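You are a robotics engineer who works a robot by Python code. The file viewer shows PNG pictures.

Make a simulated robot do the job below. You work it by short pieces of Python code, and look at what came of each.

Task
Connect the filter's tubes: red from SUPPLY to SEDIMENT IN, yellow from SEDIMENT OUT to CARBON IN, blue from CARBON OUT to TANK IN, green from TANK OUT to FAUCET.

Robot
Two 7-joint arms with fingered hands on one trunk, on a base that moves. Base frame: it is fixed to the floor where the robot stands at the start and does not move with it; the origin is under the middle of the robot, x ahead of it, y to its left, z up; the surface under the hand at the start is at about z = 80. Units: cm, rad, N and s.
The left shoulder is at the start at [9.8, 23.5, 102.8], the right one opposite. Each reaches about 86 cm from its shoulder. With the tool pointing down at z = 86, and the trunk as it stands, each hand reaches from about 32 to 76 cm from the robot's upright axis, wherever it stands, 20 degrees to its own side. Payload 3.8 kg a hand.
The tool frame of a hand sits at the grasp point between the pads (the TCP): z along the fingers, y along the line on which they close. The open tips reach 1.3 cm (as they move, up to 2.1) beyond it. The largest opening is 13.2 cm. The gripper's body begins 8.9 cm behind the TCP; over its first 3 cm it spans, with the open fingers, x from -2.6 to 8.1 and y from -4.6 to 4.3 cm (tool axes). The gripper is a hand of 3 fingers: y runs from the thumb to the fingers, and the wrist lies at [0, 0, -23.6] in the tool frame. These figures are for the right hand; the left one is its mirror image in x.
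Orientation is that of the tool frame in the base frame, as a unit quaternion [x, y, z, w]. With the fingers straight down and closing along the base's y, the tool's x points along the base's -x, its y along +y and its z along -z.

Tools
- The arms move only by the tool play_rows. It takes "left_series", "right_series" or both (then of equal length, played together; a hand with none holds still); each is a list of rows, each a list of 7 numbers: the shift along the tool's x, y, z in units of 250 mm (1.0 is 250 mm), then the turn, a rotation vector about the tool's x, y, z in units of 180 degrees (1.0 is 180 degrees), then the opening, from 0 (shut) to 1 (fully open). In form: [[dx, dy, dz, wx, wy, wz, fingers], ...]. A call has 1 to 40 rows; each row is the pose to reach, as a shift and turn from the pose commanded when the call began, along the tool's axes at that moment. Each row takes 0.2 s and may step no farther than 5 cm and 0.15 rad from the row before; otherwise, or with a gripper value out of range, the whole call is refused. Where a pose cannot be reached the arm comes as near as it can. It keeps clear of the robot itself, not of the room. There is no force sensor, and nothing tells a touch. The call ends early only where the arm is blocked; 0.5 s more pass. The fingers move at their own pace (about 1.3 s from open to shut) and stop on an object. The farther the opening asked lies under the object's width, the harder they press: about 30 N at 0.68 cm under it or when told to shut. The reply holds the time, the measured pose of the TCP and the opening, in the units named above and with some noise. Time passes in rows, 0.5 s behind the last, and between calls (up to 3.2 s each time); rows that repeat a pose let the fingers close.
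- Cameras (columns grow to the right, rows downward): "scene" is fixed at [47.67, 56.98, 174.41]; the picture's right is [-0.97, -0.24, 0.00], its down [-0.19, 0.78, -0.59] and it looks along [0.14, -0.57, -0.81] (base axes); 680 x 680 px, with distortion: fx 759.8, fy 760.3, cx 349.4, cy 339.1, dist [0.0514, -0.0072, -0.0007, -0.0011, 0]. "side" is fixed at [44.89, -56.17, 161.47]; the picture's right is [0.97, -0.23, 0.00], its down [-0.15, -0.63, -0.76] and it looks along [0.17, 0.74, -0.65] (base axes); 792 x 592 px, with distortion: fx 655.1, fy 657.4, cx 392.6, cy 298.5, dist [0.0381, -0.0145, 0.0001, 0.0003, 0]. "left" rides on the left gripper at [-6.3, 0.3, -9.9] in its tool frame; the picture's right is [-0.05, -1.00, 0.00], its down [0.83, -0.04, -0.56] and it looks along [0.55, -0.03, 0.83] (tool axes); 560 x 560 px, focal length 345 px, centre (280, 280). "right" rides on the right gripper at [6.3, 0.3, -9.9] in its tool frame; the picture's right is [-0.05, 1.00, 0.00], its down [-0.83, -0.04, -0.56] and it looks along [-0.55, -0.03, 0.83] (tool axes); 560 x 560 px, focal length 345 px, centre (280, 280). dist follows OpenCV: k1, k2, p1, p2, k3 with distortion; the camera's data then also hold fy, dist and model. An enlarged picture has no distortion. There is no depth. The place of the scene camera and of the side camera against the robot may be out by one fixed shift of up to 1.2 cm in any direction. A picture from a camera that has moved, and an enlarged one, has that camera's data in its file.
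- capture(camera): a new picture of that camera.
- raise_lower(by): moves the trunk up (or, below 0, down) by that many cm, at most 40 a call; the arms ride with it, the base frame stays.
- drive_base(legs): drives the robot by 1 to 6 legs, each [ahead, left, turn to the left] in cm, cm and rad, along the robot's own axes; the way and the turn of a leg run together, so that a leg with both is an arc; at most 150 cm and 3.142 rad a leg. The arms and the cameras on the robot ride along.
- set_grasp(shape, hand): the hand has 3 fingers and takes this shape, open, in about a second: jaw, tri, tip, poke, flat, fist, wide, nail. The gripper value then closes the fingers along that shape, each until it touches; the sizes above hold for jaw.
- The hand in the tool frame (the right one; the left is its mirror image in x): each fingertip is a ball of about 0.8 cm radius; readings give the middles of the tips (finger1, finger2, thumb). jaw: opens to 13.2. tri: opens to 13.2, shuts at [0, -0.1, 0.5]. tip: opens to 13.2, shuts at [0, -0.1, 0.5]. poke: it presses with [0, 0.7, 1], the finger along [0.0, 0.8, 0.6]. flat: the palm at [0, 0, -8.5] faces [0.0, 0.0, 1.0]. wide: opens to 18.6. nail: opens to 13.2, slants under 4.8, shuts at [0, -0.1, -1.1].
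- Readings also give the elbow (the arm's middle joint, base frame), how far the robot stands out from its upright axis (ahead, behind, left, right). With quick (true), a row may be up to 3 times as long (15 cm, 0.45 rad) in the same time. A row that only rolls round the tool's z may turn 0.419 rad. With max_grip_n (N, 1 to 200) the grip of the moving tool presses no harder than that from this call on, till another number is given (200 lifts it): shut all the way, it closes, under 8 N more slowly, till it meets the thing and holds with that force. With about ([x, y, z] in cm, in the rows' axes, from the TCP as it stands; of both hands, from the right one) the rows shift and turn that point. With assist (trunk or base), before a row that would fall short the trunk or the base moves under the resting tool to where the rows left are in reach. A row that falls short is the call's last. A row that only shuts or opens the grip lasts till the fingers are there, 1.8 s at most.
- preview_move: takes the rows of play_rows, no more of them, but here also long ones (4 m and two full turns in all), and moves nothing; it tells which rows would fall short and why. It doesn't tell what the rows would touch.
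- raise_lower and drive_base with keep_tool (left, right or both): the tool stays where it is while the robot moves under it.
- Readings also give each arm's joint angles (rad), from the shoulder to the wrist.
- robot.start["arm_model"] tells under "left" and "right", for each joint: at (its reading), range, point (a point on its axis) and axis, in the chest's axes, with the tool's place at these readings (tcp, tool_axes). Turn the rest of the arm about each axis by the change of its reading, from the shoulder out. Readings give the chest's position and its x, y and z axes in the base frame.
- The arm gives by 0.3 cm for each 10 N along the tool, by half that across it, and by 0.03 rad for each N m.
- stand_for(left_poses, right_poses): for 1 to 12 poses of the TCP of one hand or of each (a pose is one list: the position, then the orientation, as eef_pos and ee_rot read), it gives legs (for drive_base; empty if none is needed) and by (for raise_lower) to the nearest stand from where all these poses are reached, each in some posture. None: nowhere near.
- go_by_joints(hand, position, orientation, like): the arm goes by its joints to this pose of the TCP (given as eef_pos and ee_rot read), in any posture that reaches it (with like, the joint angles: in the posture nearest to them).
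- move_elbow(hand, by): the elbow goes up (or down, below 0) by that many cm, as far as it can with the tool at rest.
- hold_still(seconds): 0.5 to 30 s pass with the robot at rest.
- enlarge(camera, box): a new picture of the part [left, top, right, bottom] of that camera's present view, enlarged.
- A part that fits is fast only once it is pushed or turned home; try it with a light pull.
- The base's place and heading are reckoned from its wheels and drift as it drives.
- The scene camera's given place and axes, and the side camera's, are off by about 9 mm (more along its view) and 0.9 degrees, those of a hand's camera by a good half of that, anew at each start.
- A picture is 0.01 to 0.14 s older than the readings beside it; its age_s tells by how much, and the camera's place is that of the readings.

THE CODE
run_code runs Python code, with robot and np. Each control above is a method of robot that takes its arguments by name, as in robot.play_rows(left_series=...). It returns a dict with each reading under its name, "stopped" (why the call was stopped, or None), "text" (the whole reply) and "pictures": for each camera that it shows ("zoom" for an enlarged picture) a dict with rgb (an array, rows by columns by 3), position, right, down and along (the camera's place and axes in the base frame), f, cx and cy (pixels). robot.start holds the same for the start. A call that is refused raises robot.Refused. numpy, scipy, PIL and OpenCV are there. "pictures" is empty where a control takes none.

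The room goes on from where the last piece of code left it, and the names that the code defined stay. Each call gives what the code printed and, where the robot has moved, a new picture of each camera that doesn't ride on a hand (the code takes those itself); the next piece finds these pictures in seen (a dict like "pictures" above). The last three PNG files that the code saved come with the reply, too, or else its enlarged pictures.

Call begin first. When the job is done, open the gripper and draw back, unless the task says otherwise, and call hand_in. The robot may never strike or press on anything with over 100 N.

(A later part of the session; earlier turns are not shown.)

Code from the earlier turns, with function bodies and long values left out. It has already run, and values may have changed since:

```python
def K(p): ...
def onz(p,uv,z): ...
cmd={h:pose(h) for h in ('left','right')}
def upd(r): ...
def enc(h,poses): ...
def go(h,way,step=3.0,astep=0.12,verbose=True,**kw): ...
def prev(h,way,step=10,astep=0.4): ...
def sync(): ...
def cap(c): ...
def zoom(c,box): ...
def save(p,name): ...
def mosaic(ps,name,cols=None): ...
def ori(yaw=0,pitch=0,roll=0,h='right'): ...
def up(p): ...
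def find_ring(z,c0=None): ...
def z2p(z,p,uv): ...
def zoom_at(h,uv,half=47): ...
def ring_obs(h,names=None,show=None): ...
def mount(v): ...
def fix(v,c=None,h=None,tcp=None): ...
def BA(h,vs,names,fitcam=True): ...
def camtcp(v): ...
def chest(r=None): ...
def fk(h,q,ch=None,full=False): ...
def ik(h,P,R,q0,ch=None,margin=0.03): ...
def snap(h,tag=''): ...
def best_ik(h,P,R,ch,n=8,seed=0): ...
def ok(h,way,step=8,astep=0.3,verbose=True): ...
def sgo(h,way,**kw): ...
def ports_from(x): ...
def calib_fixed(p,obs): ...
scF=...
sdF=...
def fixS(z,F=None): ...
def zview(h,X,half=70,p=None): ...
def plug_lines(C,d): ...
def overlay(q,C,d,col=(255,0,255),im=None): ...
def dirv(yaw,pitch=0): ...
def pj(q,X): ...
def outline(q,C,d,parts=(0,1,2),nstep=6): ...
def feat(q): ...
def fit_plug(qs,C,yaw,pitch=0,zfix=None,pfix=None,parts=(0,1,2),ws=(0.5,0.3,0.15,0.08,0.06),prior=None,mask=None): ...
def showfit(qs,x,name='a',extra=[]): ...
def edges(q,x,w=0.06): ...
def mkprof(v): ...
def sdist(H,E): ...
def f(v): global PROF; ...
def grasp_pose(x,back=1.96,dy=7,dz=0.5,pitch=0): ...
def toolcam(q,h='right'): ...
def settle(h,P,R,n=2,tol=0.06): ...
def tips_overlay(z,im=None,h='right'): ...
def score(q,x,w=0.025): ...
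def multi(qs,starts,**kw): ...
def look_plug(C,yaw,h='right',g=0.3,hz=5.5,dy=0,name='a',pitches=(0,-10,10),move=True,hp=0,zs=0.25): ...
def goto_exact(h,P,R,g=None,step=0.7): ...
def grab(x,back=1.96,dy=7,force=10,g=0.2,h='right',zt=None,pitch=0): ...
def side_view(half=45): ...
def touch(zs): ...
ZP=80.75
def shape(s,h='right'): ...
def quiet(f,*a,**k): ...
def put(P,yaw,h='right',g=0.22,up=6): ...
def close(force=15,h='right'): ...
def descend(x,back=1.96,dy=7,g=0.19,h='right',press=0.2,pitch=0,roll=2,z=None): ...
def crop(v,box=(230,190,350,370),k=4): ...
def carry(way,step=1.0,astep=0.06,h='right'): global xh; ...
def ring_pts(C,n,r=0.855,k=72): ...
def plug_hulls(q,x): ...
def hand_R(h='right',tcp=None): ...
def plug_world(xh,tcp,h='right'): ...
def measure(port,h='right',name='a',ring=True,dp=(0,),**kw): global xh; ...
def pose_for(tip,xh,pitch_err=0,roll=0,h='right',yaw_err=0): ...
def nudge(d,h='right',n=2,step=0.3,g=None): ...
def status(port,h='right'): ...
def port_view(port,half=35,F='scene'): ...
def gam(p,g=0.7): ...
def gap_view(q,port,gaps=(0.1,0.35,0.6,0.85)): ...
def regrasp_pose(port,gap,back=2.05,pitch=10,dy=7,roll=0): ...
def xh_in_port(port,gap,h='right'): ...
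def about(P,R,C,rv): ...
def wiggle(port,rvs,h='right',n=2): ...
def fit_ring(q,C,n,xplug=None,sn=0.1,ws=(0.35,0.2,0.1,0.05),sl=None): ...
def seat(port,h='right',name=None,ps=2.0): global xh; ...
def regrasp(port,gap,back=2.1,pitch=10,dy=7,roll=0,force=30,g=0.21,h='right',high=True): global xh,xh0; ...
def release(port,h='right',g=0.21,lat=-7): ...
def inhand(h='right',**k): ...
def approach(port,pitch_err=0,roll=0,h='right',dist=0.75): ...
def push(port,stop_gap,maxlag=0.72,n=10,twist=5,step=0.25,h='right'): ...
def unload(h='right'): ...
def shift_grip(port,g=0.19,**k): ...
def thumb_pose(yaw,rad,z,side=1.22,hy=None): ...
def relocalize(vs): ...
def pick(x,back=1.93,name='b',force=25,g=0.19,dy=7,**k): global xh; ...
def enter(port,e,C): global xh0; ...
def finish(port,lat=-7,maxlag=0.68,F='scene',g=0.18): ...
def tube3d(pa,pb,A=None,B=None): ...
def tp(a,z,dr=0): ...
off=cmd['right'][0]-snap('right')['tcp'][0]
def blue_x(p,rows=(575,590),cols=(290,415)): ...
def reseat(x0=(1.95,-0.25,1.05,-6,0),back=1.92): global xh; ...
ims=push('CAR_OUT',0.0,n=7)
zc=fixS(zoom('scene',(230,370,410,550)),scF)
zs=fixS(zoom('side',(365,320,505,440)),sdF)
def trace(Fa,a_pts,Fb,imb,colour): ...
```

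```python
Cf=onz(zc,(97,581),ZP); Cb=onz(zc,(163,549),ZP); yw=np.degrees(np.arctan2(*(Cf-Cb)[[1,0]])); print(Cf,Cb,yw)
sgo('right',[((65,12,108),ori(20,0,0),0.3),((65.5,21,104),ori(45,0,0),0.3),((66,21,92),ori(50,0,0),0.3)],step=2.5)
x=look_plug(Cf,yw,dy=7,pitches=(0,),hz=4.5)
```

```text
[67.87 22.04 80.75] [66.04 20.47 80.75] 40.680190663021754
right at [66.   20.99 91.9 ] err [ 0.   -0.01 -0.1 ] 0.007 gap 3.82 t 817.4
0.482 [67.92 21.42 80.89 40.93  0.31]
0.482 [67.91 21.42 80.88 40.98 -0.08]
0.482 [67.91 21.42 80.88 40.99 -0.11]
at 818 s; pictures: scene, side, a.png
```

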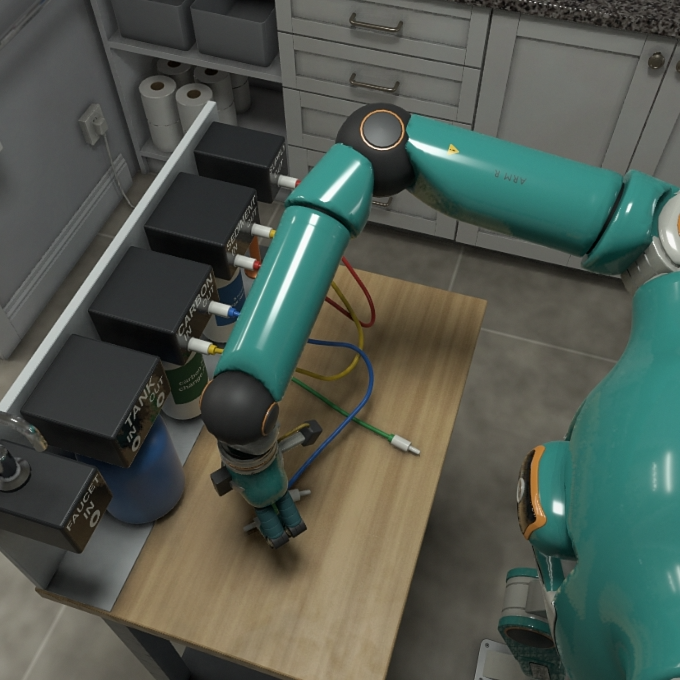

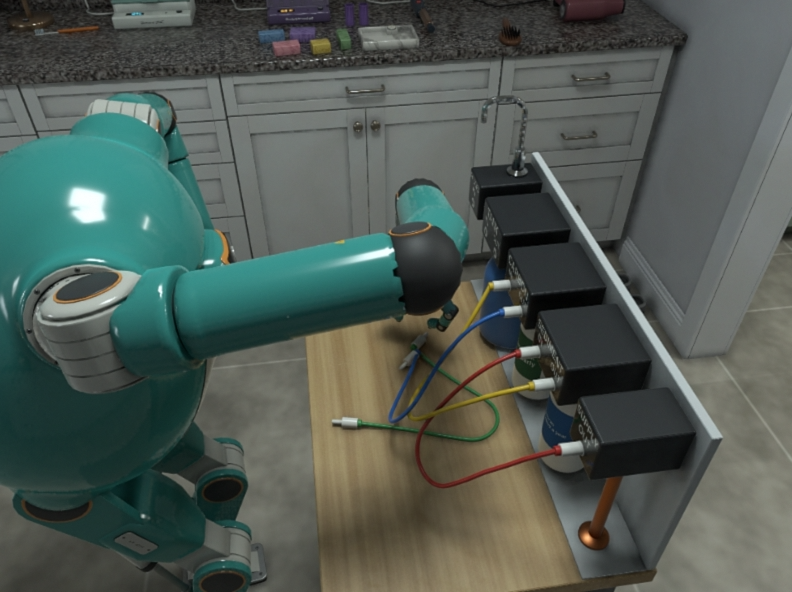

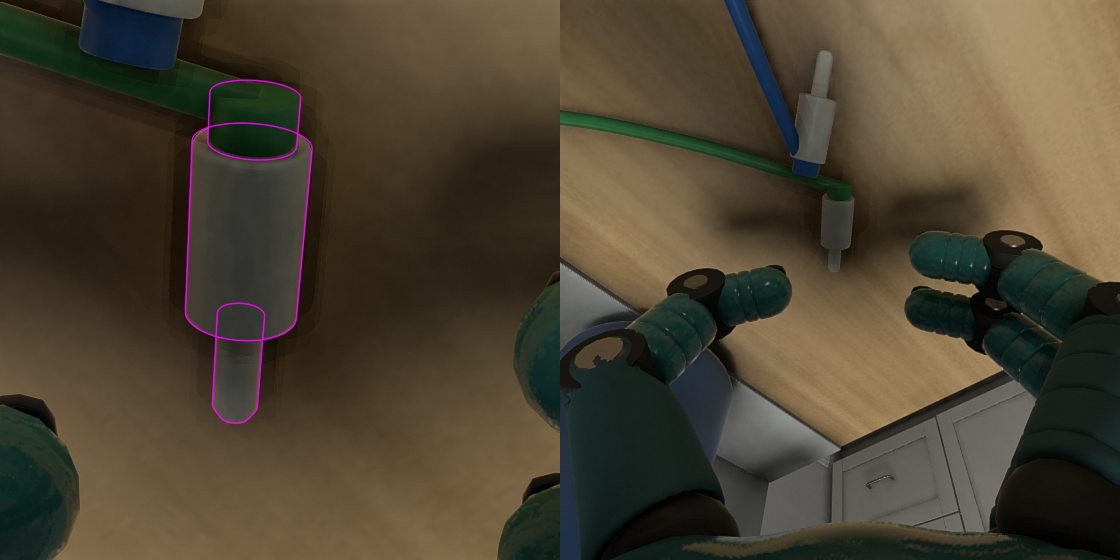

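```python
descend(x,back=1.8,dy=7,g=0.19,press=0.2,roll=0)
close(15)
P=cmd['right'][0]
go('right',[(P+[0,0,0.8],None,0.0),(P+[0,0,0.9]+2.5*dirv(41),None,0.0)],step=0.5)
xh=inhand(name='b',x0=(1.85,-0.15,1.05,-6,0),dp=(0,))
sgo('right',[((71,28,81),ori(62),0.0)],step=0.8)
p=snap('right'); save(p,'a')
```

```text
right at [66.7  20.25 79.67] err [-0.03  0.02  0.22] 0.006 gap 2.55 t 821.2
aim [66.57 20.23 79.6 ]
right at [66.7  20.3  79.48] err [-0.03  0.07  0.03] 0.004 gap 1.18 t 823.3
[[1.16, 1.34, -1.13], [-1.3, 1.35, -1.11], [0.06, -1.32, -1.37]]
right at [68.65 21.84 80.31] err [ 0.03 -0.03 -0.04] 0.005 gap 1.12 t 825.2
0.402 [ 1.77 -0.06  1.17 -4.01  1.67]
right at [70.95 27.93 80.91] err [-0.05 -0.07 -0.09] 0.005 gap 1.13 t 829.7
at 830 s; pictures: scene, side, b.png, a.png
```

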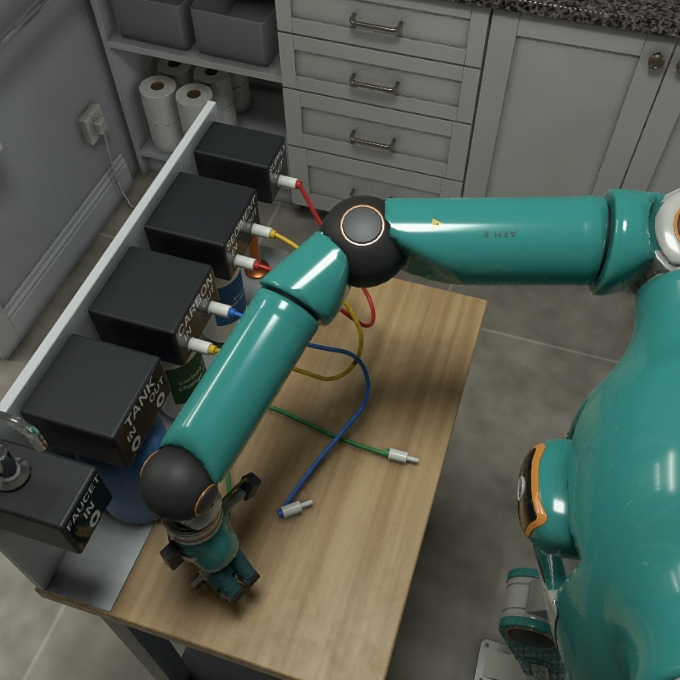

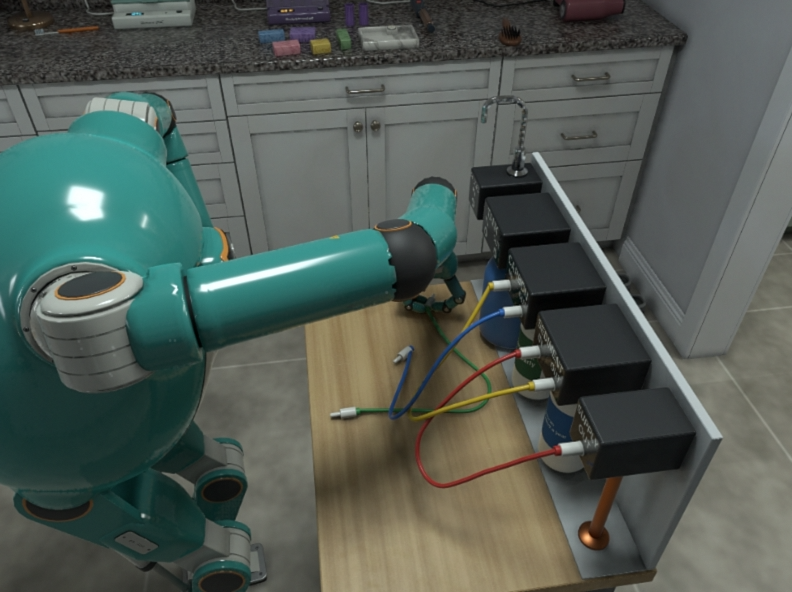

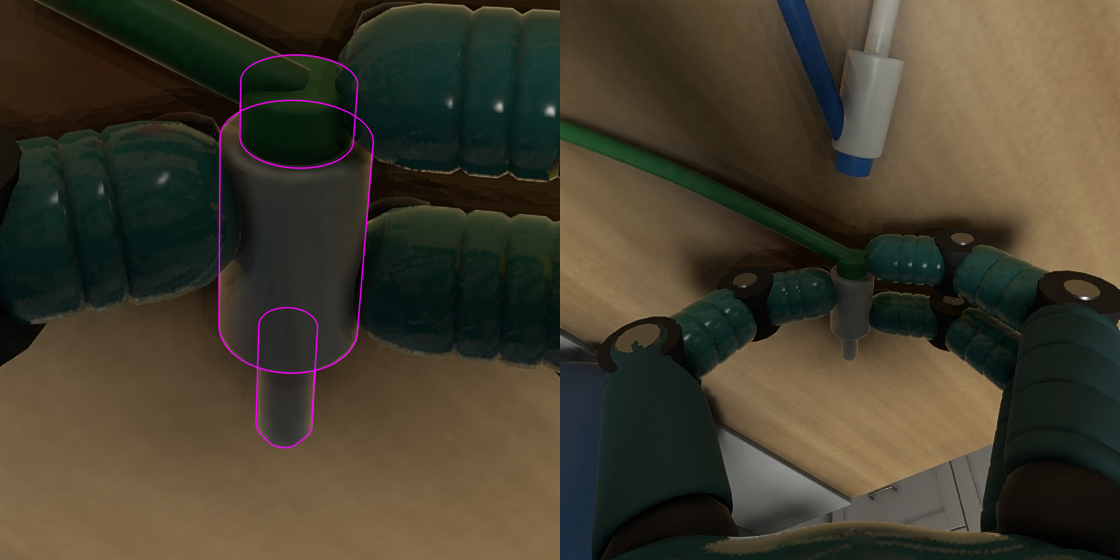

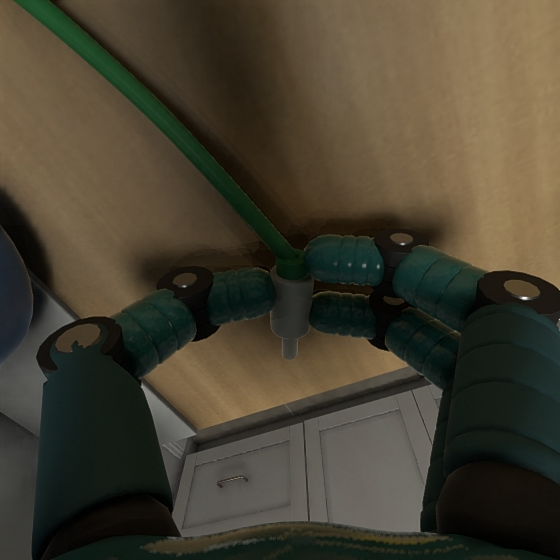

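```python
put((71.8,28),55,g=0.22,up=9)
sgo('right',[((64,22,95),ori(60),0.3)],step=2)
p=snap('right'); zs=fixS(zoom('side',(330,280,510,440)),sdF); mosaic([p,zs],'a')
```

```text
right at [71.76 28.03 88.72] err [-0.04  0.03  0.02] 0.005 gap 2.82 t 839.0
right at [63.9  22.06 94.98] err [-0.1   0.06 -0.02] 0.002 gap 3.78 t 840.6
at 841 s; pictures: scene, side, a.png
```

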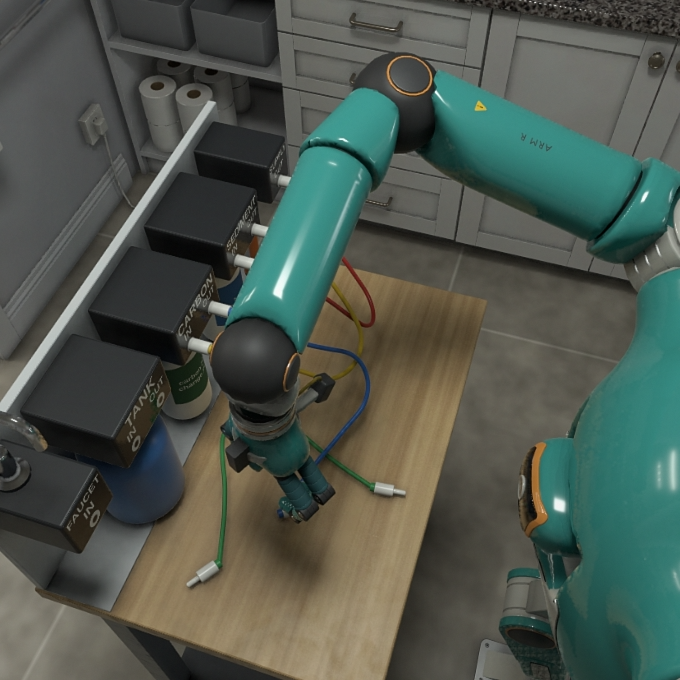

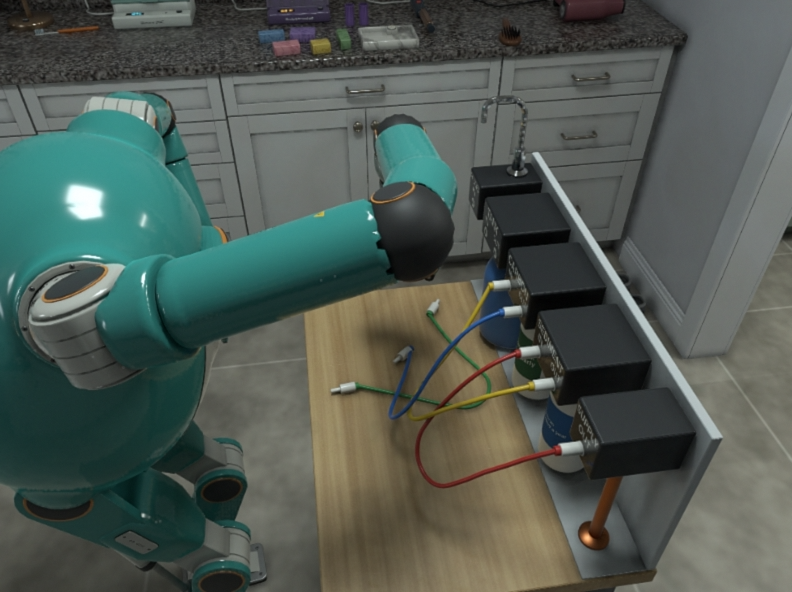

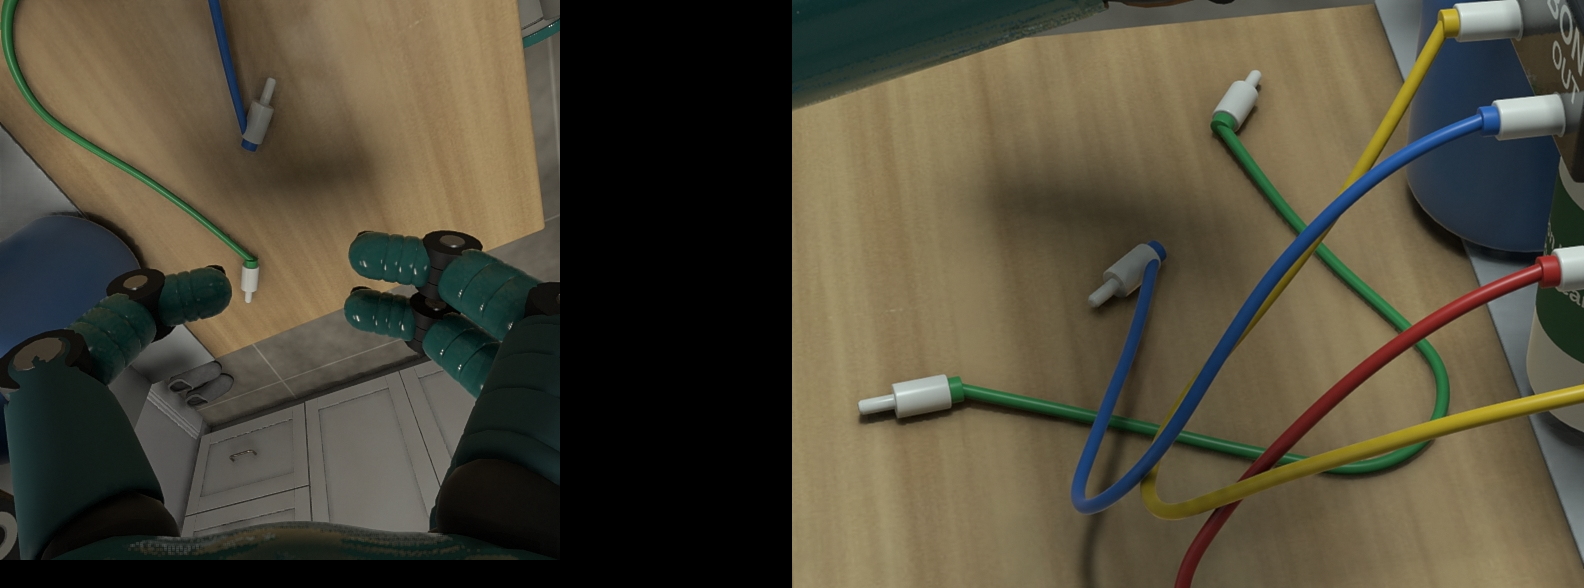

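```python
pf=fix(p); Jb=onz(pf,(248,147),ZP); Tb=onz(pf,(272,81),ZP); hb=np.degrees(np.arctan2(*(Tb-Jb)[[1,0]])); print(Jb,Tb,hb,np.linalg.norm(Tb-Jb))
zf=zs; print(onz(zs,(1159-792,247),ZP),onz(zs,(1091-792,303),ZP))
print([onz(pf,uv,z_) for uv,z_ in (((232,85),81.5),((221,40),81.9))])
sgo('right',[((61,22,97),ori(-20,20,22),0.3)],step=2)
shape('jaw'); r=go('right',[(None,None,0.3,2)]); th=np.array(r['right_fingertips'][2]); print(th,off)
Rs=ori(-20,20,22)
def tq(a,z,rad=3.9,J=None):
    J=Jb if J is None else J
    T=J+rad*dirv(a); T[2]=z; return T-Rs.apply(th),Rs,0.3
sgo('right',[tq(hb+17,85)+(2,)],step=1.5)
p=snap('right'); zs=fixS(zoom('side',(360,310,460,390)),sdF); mosaic([p,zs],'a')
```

```text
[65.51 19.69 80.75] [61.89 17.28 80.75] -146.28827337167397 4.345077949840125
[65.64 20.07 80.75] [61.76 17.3  80.75]
[array([64.04, 16.09, 81.5 ]), array([63.14, 13.96, 81.9 ])]
right at [60.95 22.05 96.97] err [-0.05  0.05 -0.03] 0.01 gap 3.78 t 843.6
right at [60.95 22.04 96.96] err [-0.05  0.04 -0.04] 0.006 gap 3.86 t 846.9
[ 0.03 -2.88  0.39] [ 0.12 -0.01  0.11]
right at [63.72 19.19 86.32] err [-0.08  0.1  -0.11] 0.006 gap 3.96 t 849.0
at 849 s; pictures: scene, side, a.png
```

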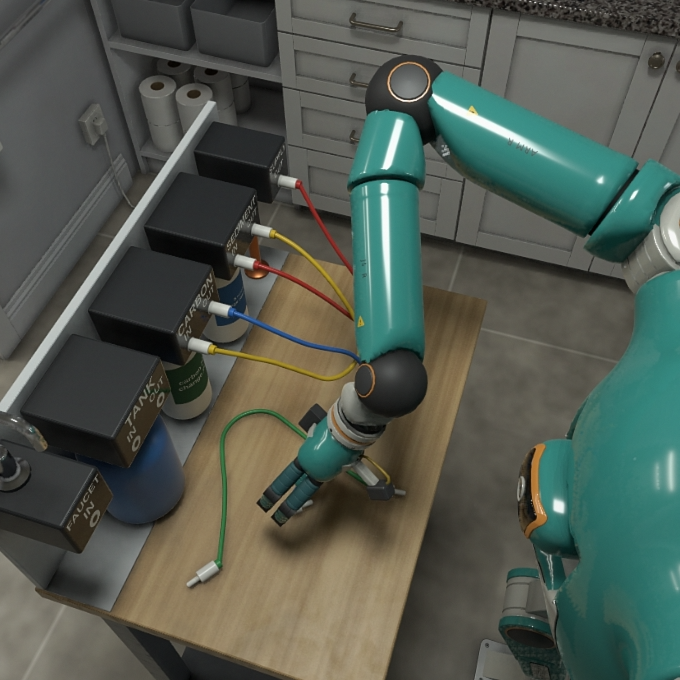

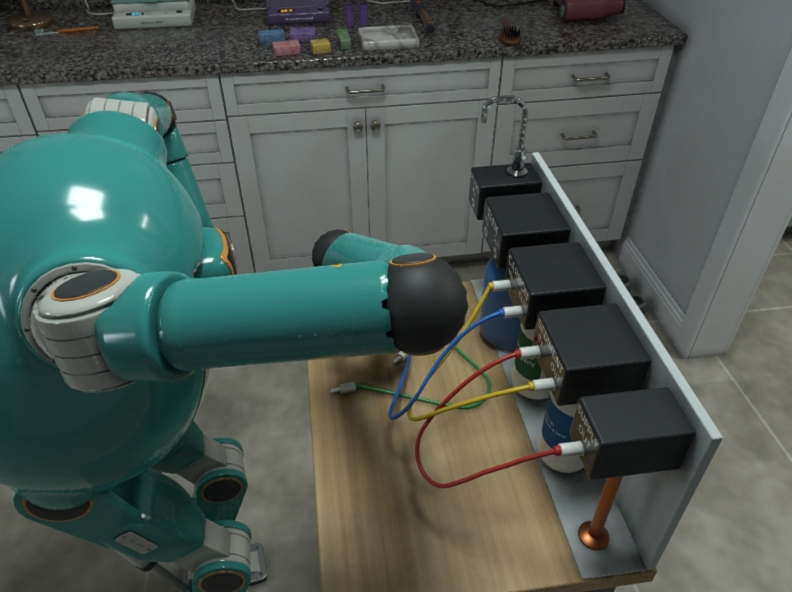

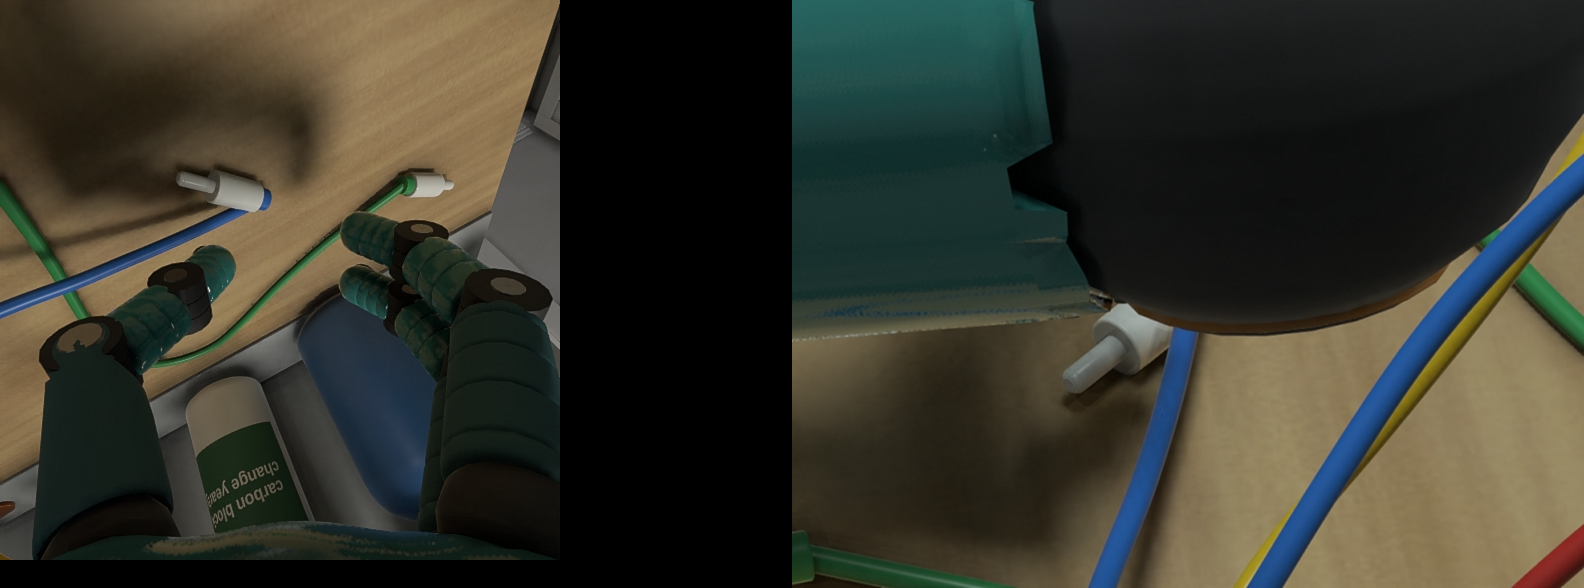

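```python
sgo('right',[tq(hb+14,83,5.4),tq(hb+14,81.1,5.4)+(2,),tq(hb+14,81.1,4.0)],step=0.6)
p1=snap('right')
sgo('right',[tq(hb+14-a,81.1,3.8) for a in range(10,91,10)],step=0.6)
p=snap('right'); mosaic([p1,p],'a')
```

```text
right at [63.57 19.18 82.46] err [-0.01  0.03 -0.07] 0.002 gap 3.92 t 851.7
right at [63.4  24.63 82.53] err [-0.06 -0.03  0.  ] 0.005 gap 3.89 t 855.8
at 856 s; pictures: scene, side, a.png
```

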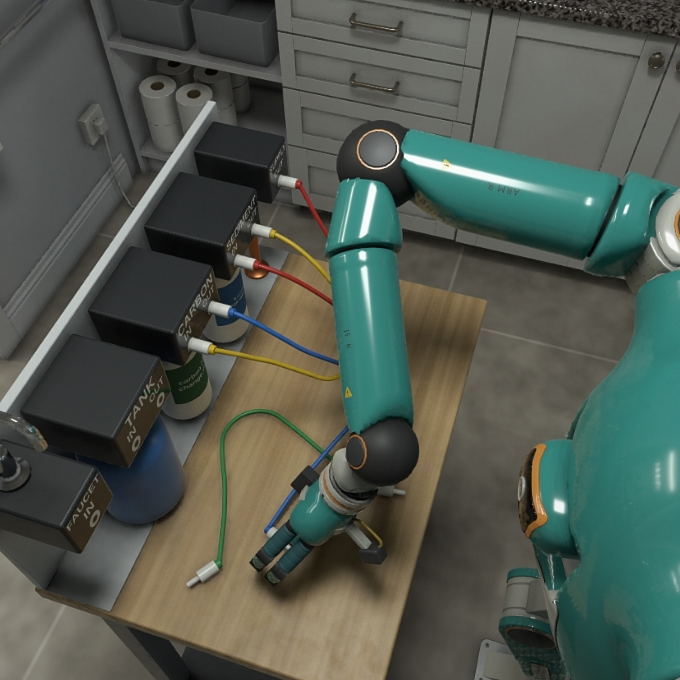

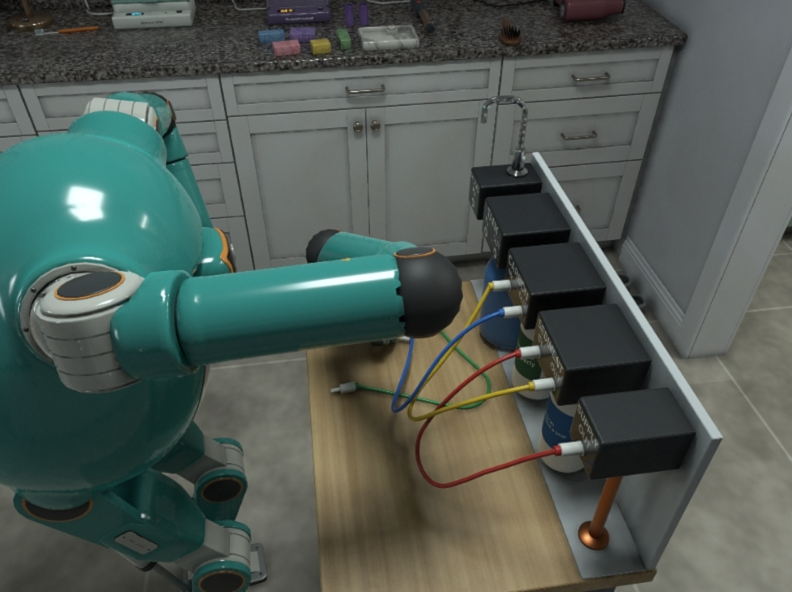

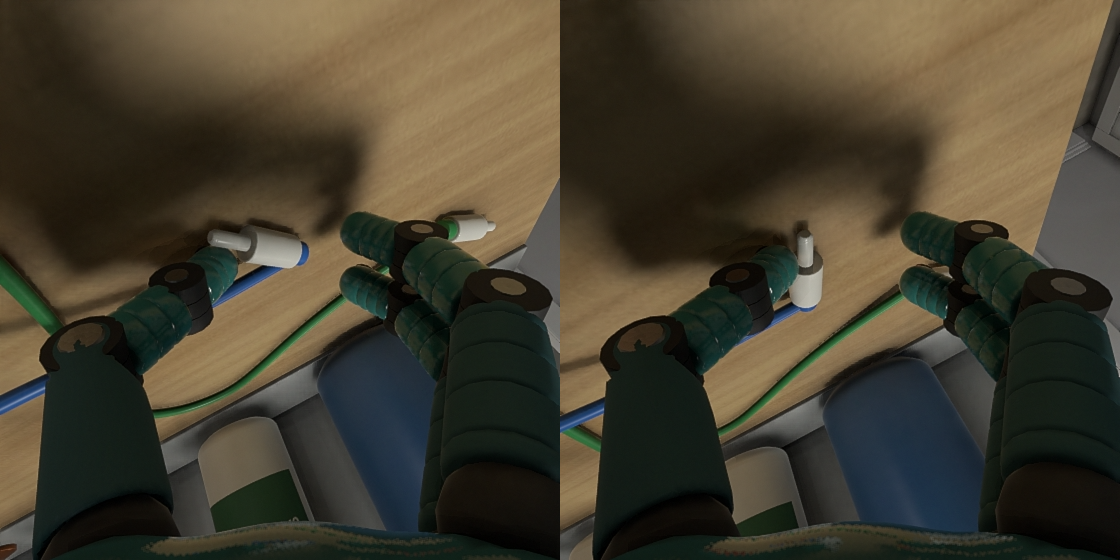

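```python
pf=fix(p); Jb=onz(pf,(244,303),ZP); Tb=onz(pf,(245,237),ZP); hb=np.degrees(np.arctan2(*(Tb-Jb)[[1,0]])); print(Jb,Tb,hb,np.linalg.norm(Tb-Jb),onz(scF,(267,529),ZP))
Tn=cmd['right'][0]+Rs.apply(th); a1=np.degrees(np.arctan2(*(Tn-Jb)[[1,0]])); print(Tn,a1,np.linalg.norm((Tn-Jb)[:2]))
a1%=360
sgo('right',[tq(a1-a,81.05,3.9) for a in range(10,61,10)],step=0.6)
p=snap('right'); save(p,'a')
```

```text
[66.41 21.72 80.75] [62.57 23.82 80.75] 151.41433846749126 4.378579348830867 [66.27 22.34 80.75]
[62.69 22.25 81.1 ] 171.86376174323746 3.7544834267765257
right at [65.67 27.79 82.69] err [-0.06  0.04  0.21] 0.005 gap 4.0 t 858.6
at 859 s; pictures: scene, side, a.png
```

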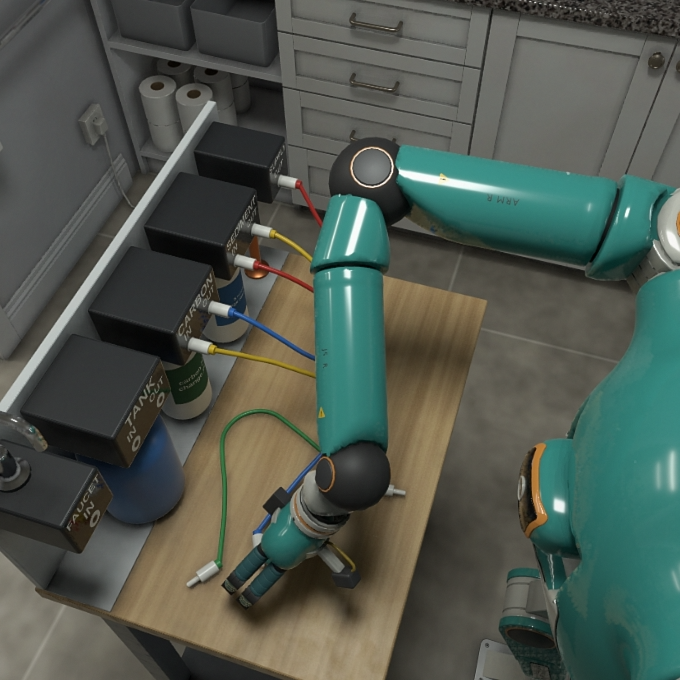

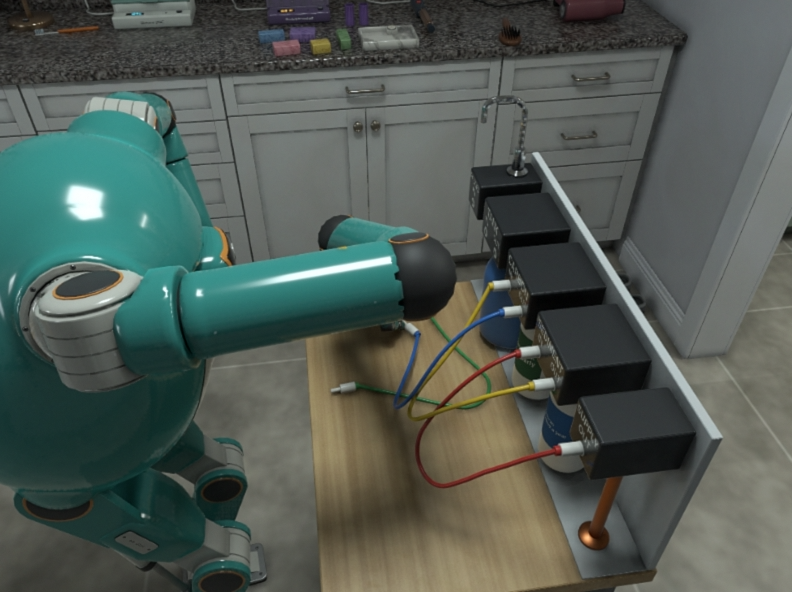

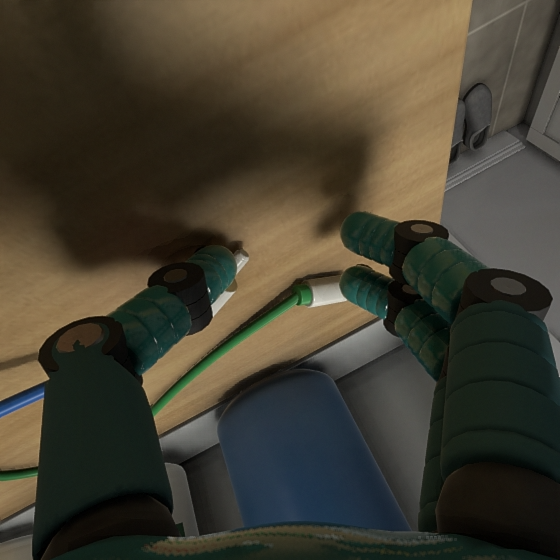

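```python
P=cmd['right'][0]
sgo('right',[(P+[-0.6,-0.2,0.6],None,None),(P+[-0.8,-0.2,4],None,None)],step=0.6)
sgo('right',[((63,22,93),ori(70),0.3)],step=2)
p=snap('right'); save(p,'a')
```

```text
right at [64.93 27.61 86.48] err [0.   0.06 0.  ] 0.003 gap 3.87 t 860.6
right at [62.98 22.06 93.13] err [-0.02  0.06  0.13] 0.004 gap 3.87 t 864.1
at 864 s; pictures: scene, side, a.png
```

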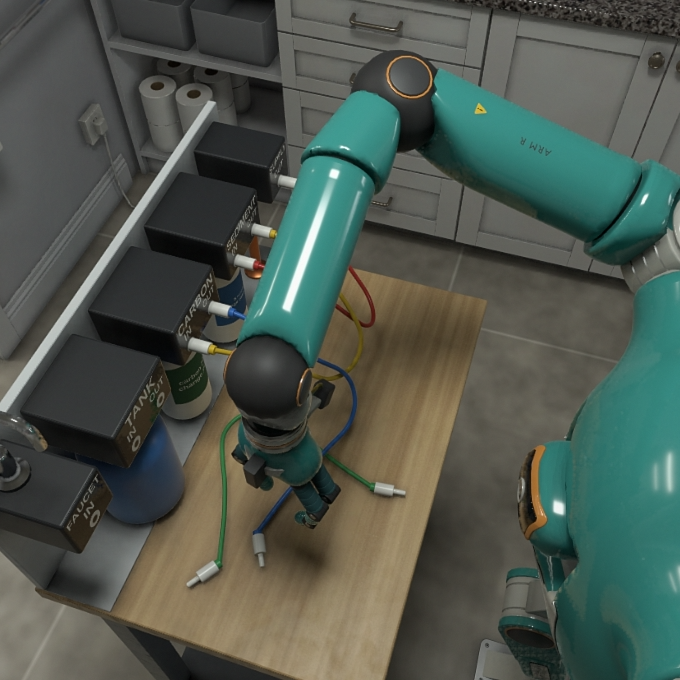

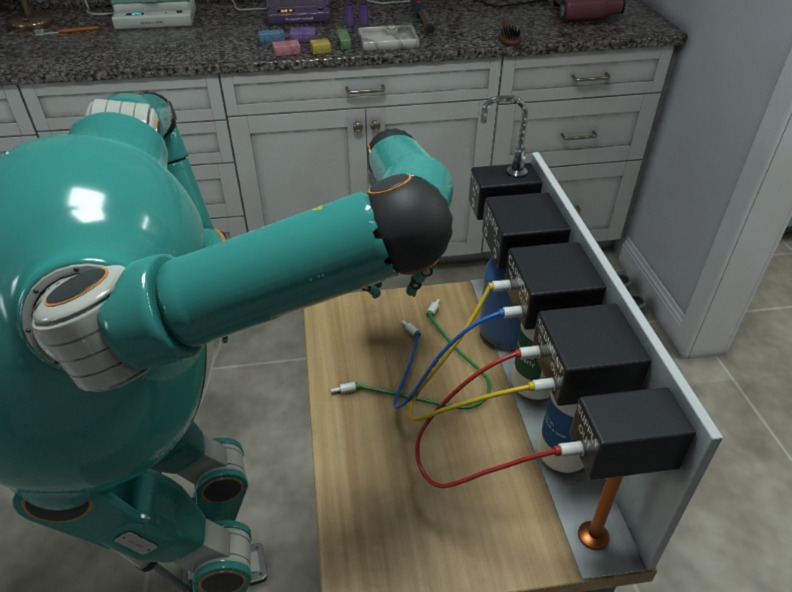

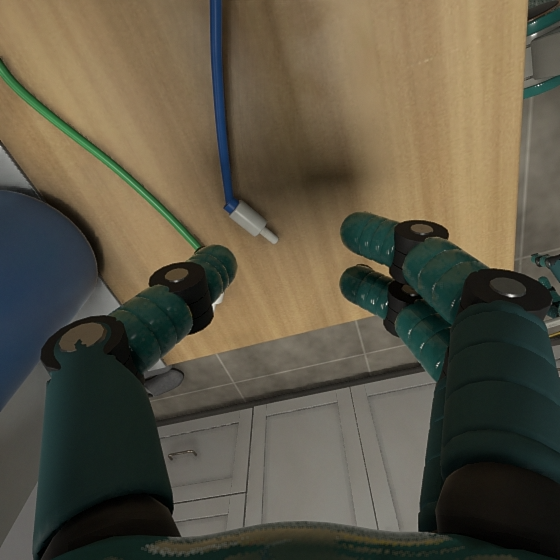

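```python
pf=fix(p); Jb=onz(pf,(230,208),ZP); Tb=onz(pf,(276,241),ZP); hb=np.degrees(np.arctan2(*(Tb-Jb)[[1,0]])); K=onz(pf,(222,150),81.2); ht=np.degrees(np.arctan2(*(Jb-K)[[1,0]])); print(Jb,Tb,hb,ht)
R=ori(ht,0,-10); r=go('right',[(None,None,0.4,2)]); th=np.array(r['right_fingertips'][2])
def tq2(T,z): T=np.array(T,float); T[2]=z; return T-R.apply(th),R,0.4
print(r['right_fingertips'])
R=ori(ht,0,8)
S=Jb-1.3*dirv(ht)+2.0*dirv(ht-90); E=S+4.2*dirv(ht+90)
sgo('right',[tq2(S,85),tq2(S,81.1)+(2,)],step=1.2)
p1=snap('right')
sgo('right',[tq2(E,81.1)+(2,)],step=0.5)
p2=snap('right')
sgo('right',[tq2(E+1.2*dirv(ht-90),81.2),tq2(E+1.2*dirv(ht-90),86)],step=0.8)
p=snap('right'); mosaic([p1,p2,p],'a')
```

```text
[67.55 22.95 80.75] [65.58 26.64 80.75] 118.08354316699858 68.69853013611697
right at [62.97 22.06 93.13] err [-0.03  0.06  0.13] 0.005 gap 5.18 t 865.0
[[1.11, 3.4, 0.54], [-1.17, 3.4, 0.47], [0.01, -3.51, 0.45]]
right at [65.68 22.23 81.91] err [-0.08 -0.03 -0.12] 0.002 gap 5.23 t 867.6
right at [61.91 23.86 82.04] err [0.06 0.07 0.01] 0.002 gap 5.23 t 869.8
right at [63.04 23.42 86.91] err [ 0.07  0.07 -0.02] 0.002 gap 5.23 t 871.7
at 872 s; pictures: scene, side, a.png
```

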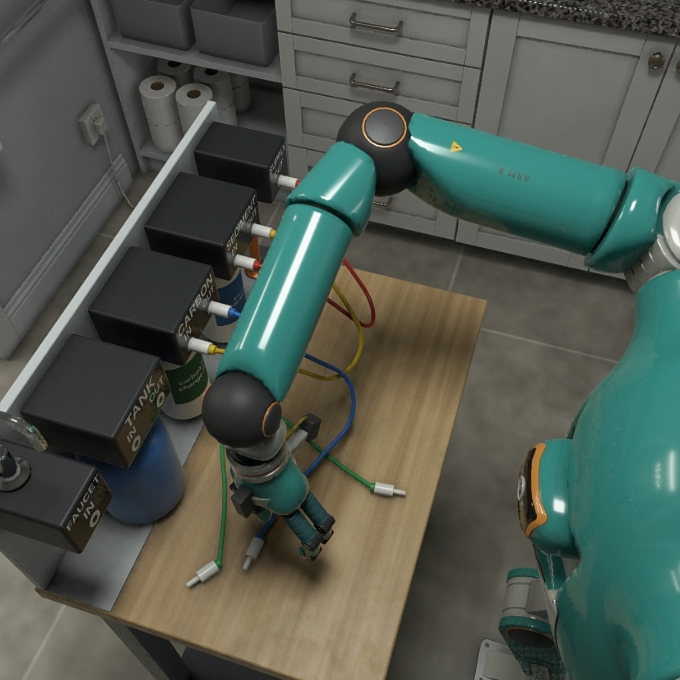

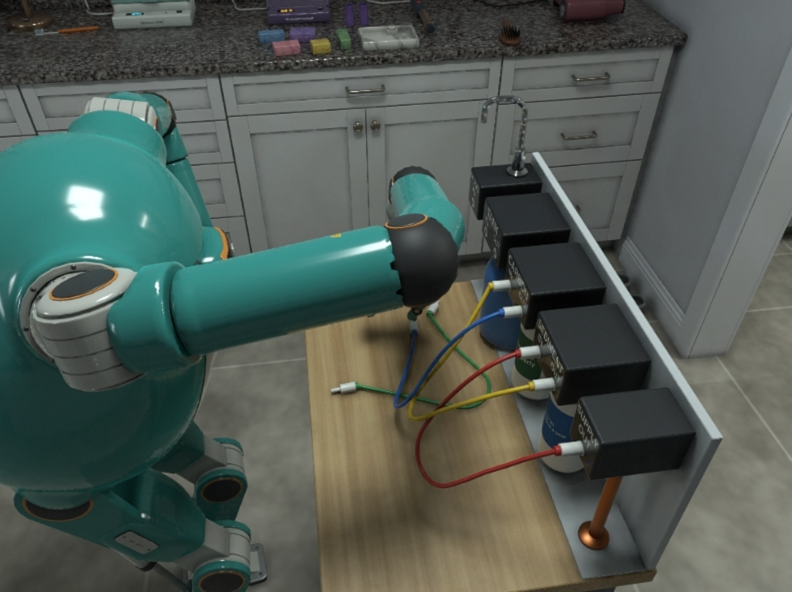

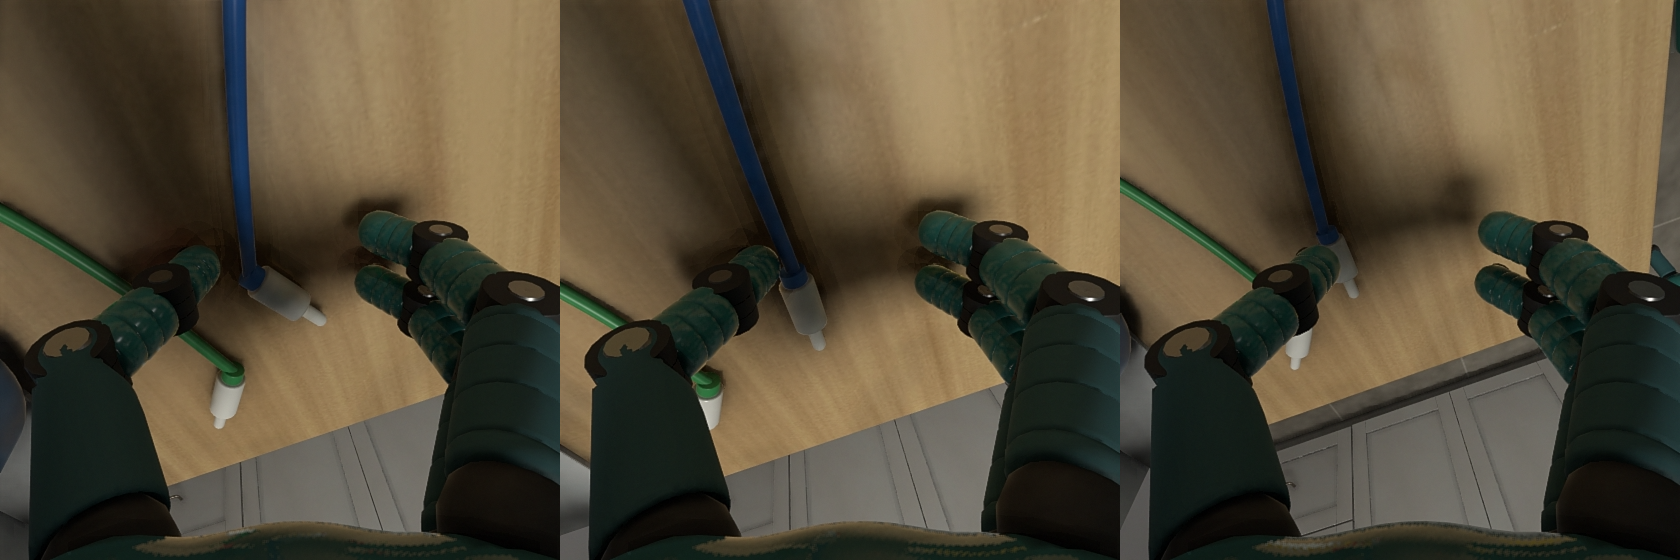

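```python
sgo('right',[((63,24,92),ori(80),0.4)],step=2)
shape('nail'); go('right',[(None,None,0.3)])
p=snap('right'); save(p,'b')
zc=fixS(zoom('scene',(180,490,300,610)),scF); save(zc,'c')
```

```text
right at [62.99 24.11 91.94] err [-0.01  0.11 -0.06] 0.0 gap 5.23 t 877.2
right at [63.03 24.13 91.91] err [ 0.03  0.13 -0.09] 0.0 gap 3.95 t 881.4
at 881 s; pictures: scene, side, b.png, c.png
```

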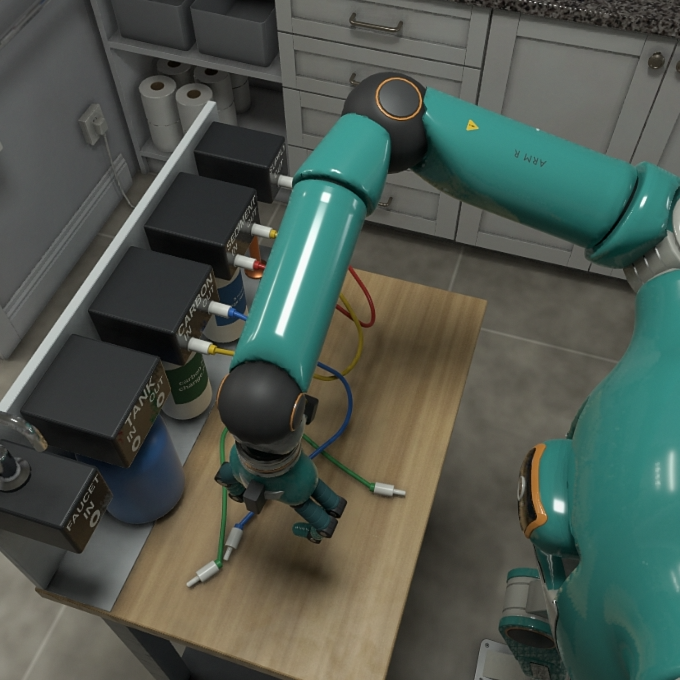

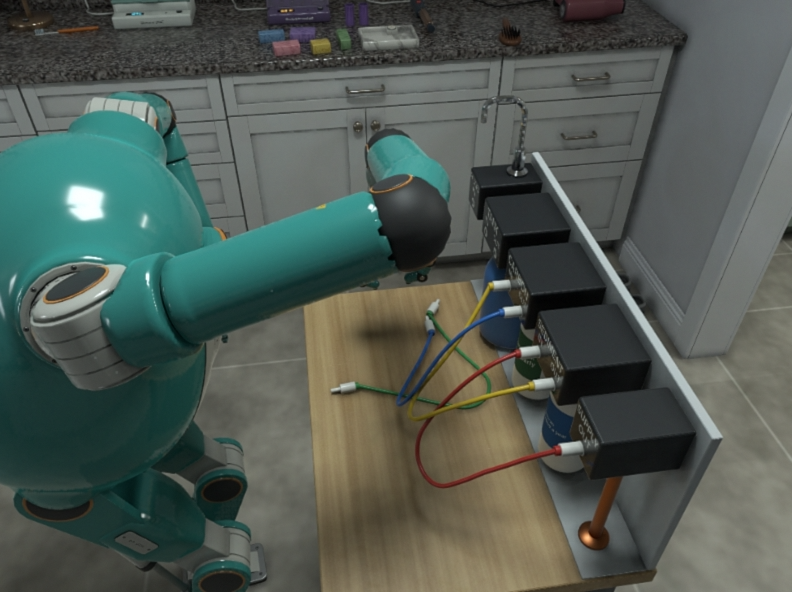

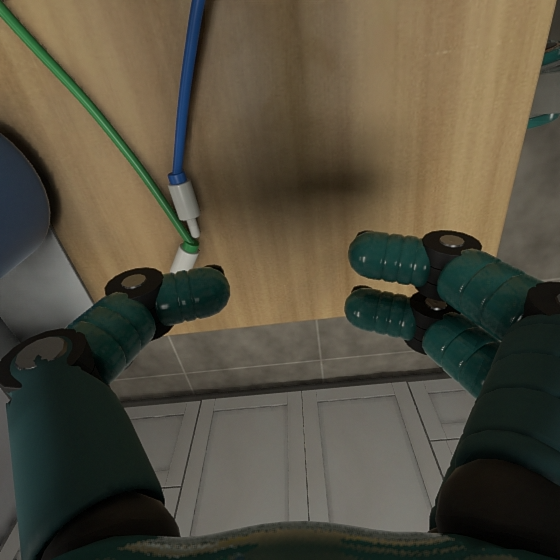

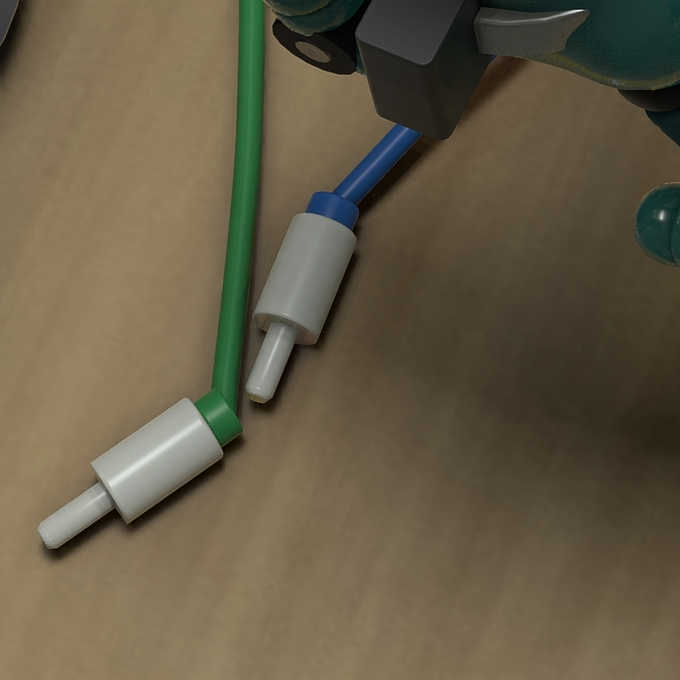

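```python
pf=fix(p); Jb=onz(pf,(177,176),ZP); Tb=onz(pf,(197,236),ZP); hb=np.degrees(np.arctan2(*(Tb-Jb)[[1,0]])); K=onz(pf,(185,100),81.3); ht=np.degrees(np.arctan2(*(Jb-K)[[1,0]])); print(Jb,Tb,hb,K,ht)
S=Jb-3.3*dirv(ht); S[2]=80.15
sgo('right',[(S+[0,0,5],ori(ht+3),0.22,2),(S,ori(ht+3),0.22,2)],step=1.2)
p1=snap('right')
E=S+np.array([-6.3,2.6,0])
sgo('right',[(E,ori(ht+15),0.22,2)],step=0.5)
p=snap('right'); mosaic([p1,p],'a')
```

```text
Traceback (most recent call last):
  File "code140", line 1, in <module>
    pf=fix(p); Jb=onz(pf,(177,176),ZP); Tb=onz(pf,(197,236),ZP); hb=np.degrees(np.arctan2(*(Tb-Jb)[[1,0]])); K=onz(pf,(185,100),81.3); ht=np.degrees(np.arctan2(*(Jb-K)[[1,0]])); print(Jb,Tb,hb,K,ht)
                  ~~~^^^^^^^^^^^^^^^^^
  File "code2", line 18, in onz
    o,v=ray(p,uv); return o+v*(z-o[2])/v[2]
        ~~~^^^^^^
  File "code2", line 10, in ray
    n=cv2.undistortPoints(np.array([[uv]],float),K(p),np.zeros(5) if d is None else np.array(d,float))[0,0]
                                                 ~^^^
TypeError: 'numpy.ndarray' object is not callable
at 881 s; pictures: none, as the robot has not moved
```

```python
import linecache,re
srcs={}
for i in range(0,141):
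    ls=linecache.getlines('code%d'%i)
    if ls: srcs[i]=''.join(ls)
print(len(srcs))
names={}
for i,s in srcs.items():
    for m in re.finditer(r'^def (\w+)\(',s,re.M): names[m.group(1)]=i
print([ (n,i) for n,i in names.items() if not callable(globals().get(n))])
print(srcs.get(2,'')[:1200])
```

```text
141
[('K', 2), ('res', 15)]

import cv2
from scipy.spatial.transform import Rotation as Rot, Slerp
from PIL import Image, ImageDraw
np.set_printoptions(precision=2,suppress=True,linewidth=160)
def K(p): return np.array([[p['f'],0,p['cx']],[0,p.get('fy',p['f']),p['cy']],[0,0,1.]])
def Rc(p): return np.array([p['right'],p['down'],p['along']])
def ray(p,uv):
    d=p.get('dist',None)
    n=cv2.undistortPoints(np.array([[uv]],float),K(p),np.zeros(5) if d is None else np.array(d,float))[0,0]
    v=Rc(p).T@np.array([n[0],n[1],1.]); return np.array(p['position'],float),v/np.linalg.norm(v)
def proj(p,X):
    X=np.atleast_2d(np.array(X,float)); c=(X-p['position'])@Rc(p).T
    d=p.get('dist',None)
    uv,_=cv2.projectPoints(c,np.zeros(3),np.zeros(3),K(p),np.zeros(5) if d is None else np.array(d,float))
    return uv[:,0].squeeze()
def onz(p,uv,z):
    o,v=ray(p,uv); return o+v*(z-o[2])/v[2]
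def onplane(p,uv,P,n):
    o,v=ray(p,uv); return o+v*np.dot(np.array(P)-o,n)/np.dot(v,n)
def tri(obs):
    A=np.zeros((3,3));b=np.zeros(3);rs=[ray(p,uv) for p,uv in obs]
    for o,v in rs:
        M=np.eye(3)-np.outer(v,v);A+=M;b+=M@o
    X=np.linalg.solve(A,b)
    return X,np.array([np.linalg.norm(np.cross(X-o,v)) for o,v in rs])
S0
at 881 s; pictures: none, as the robot has not moved
```

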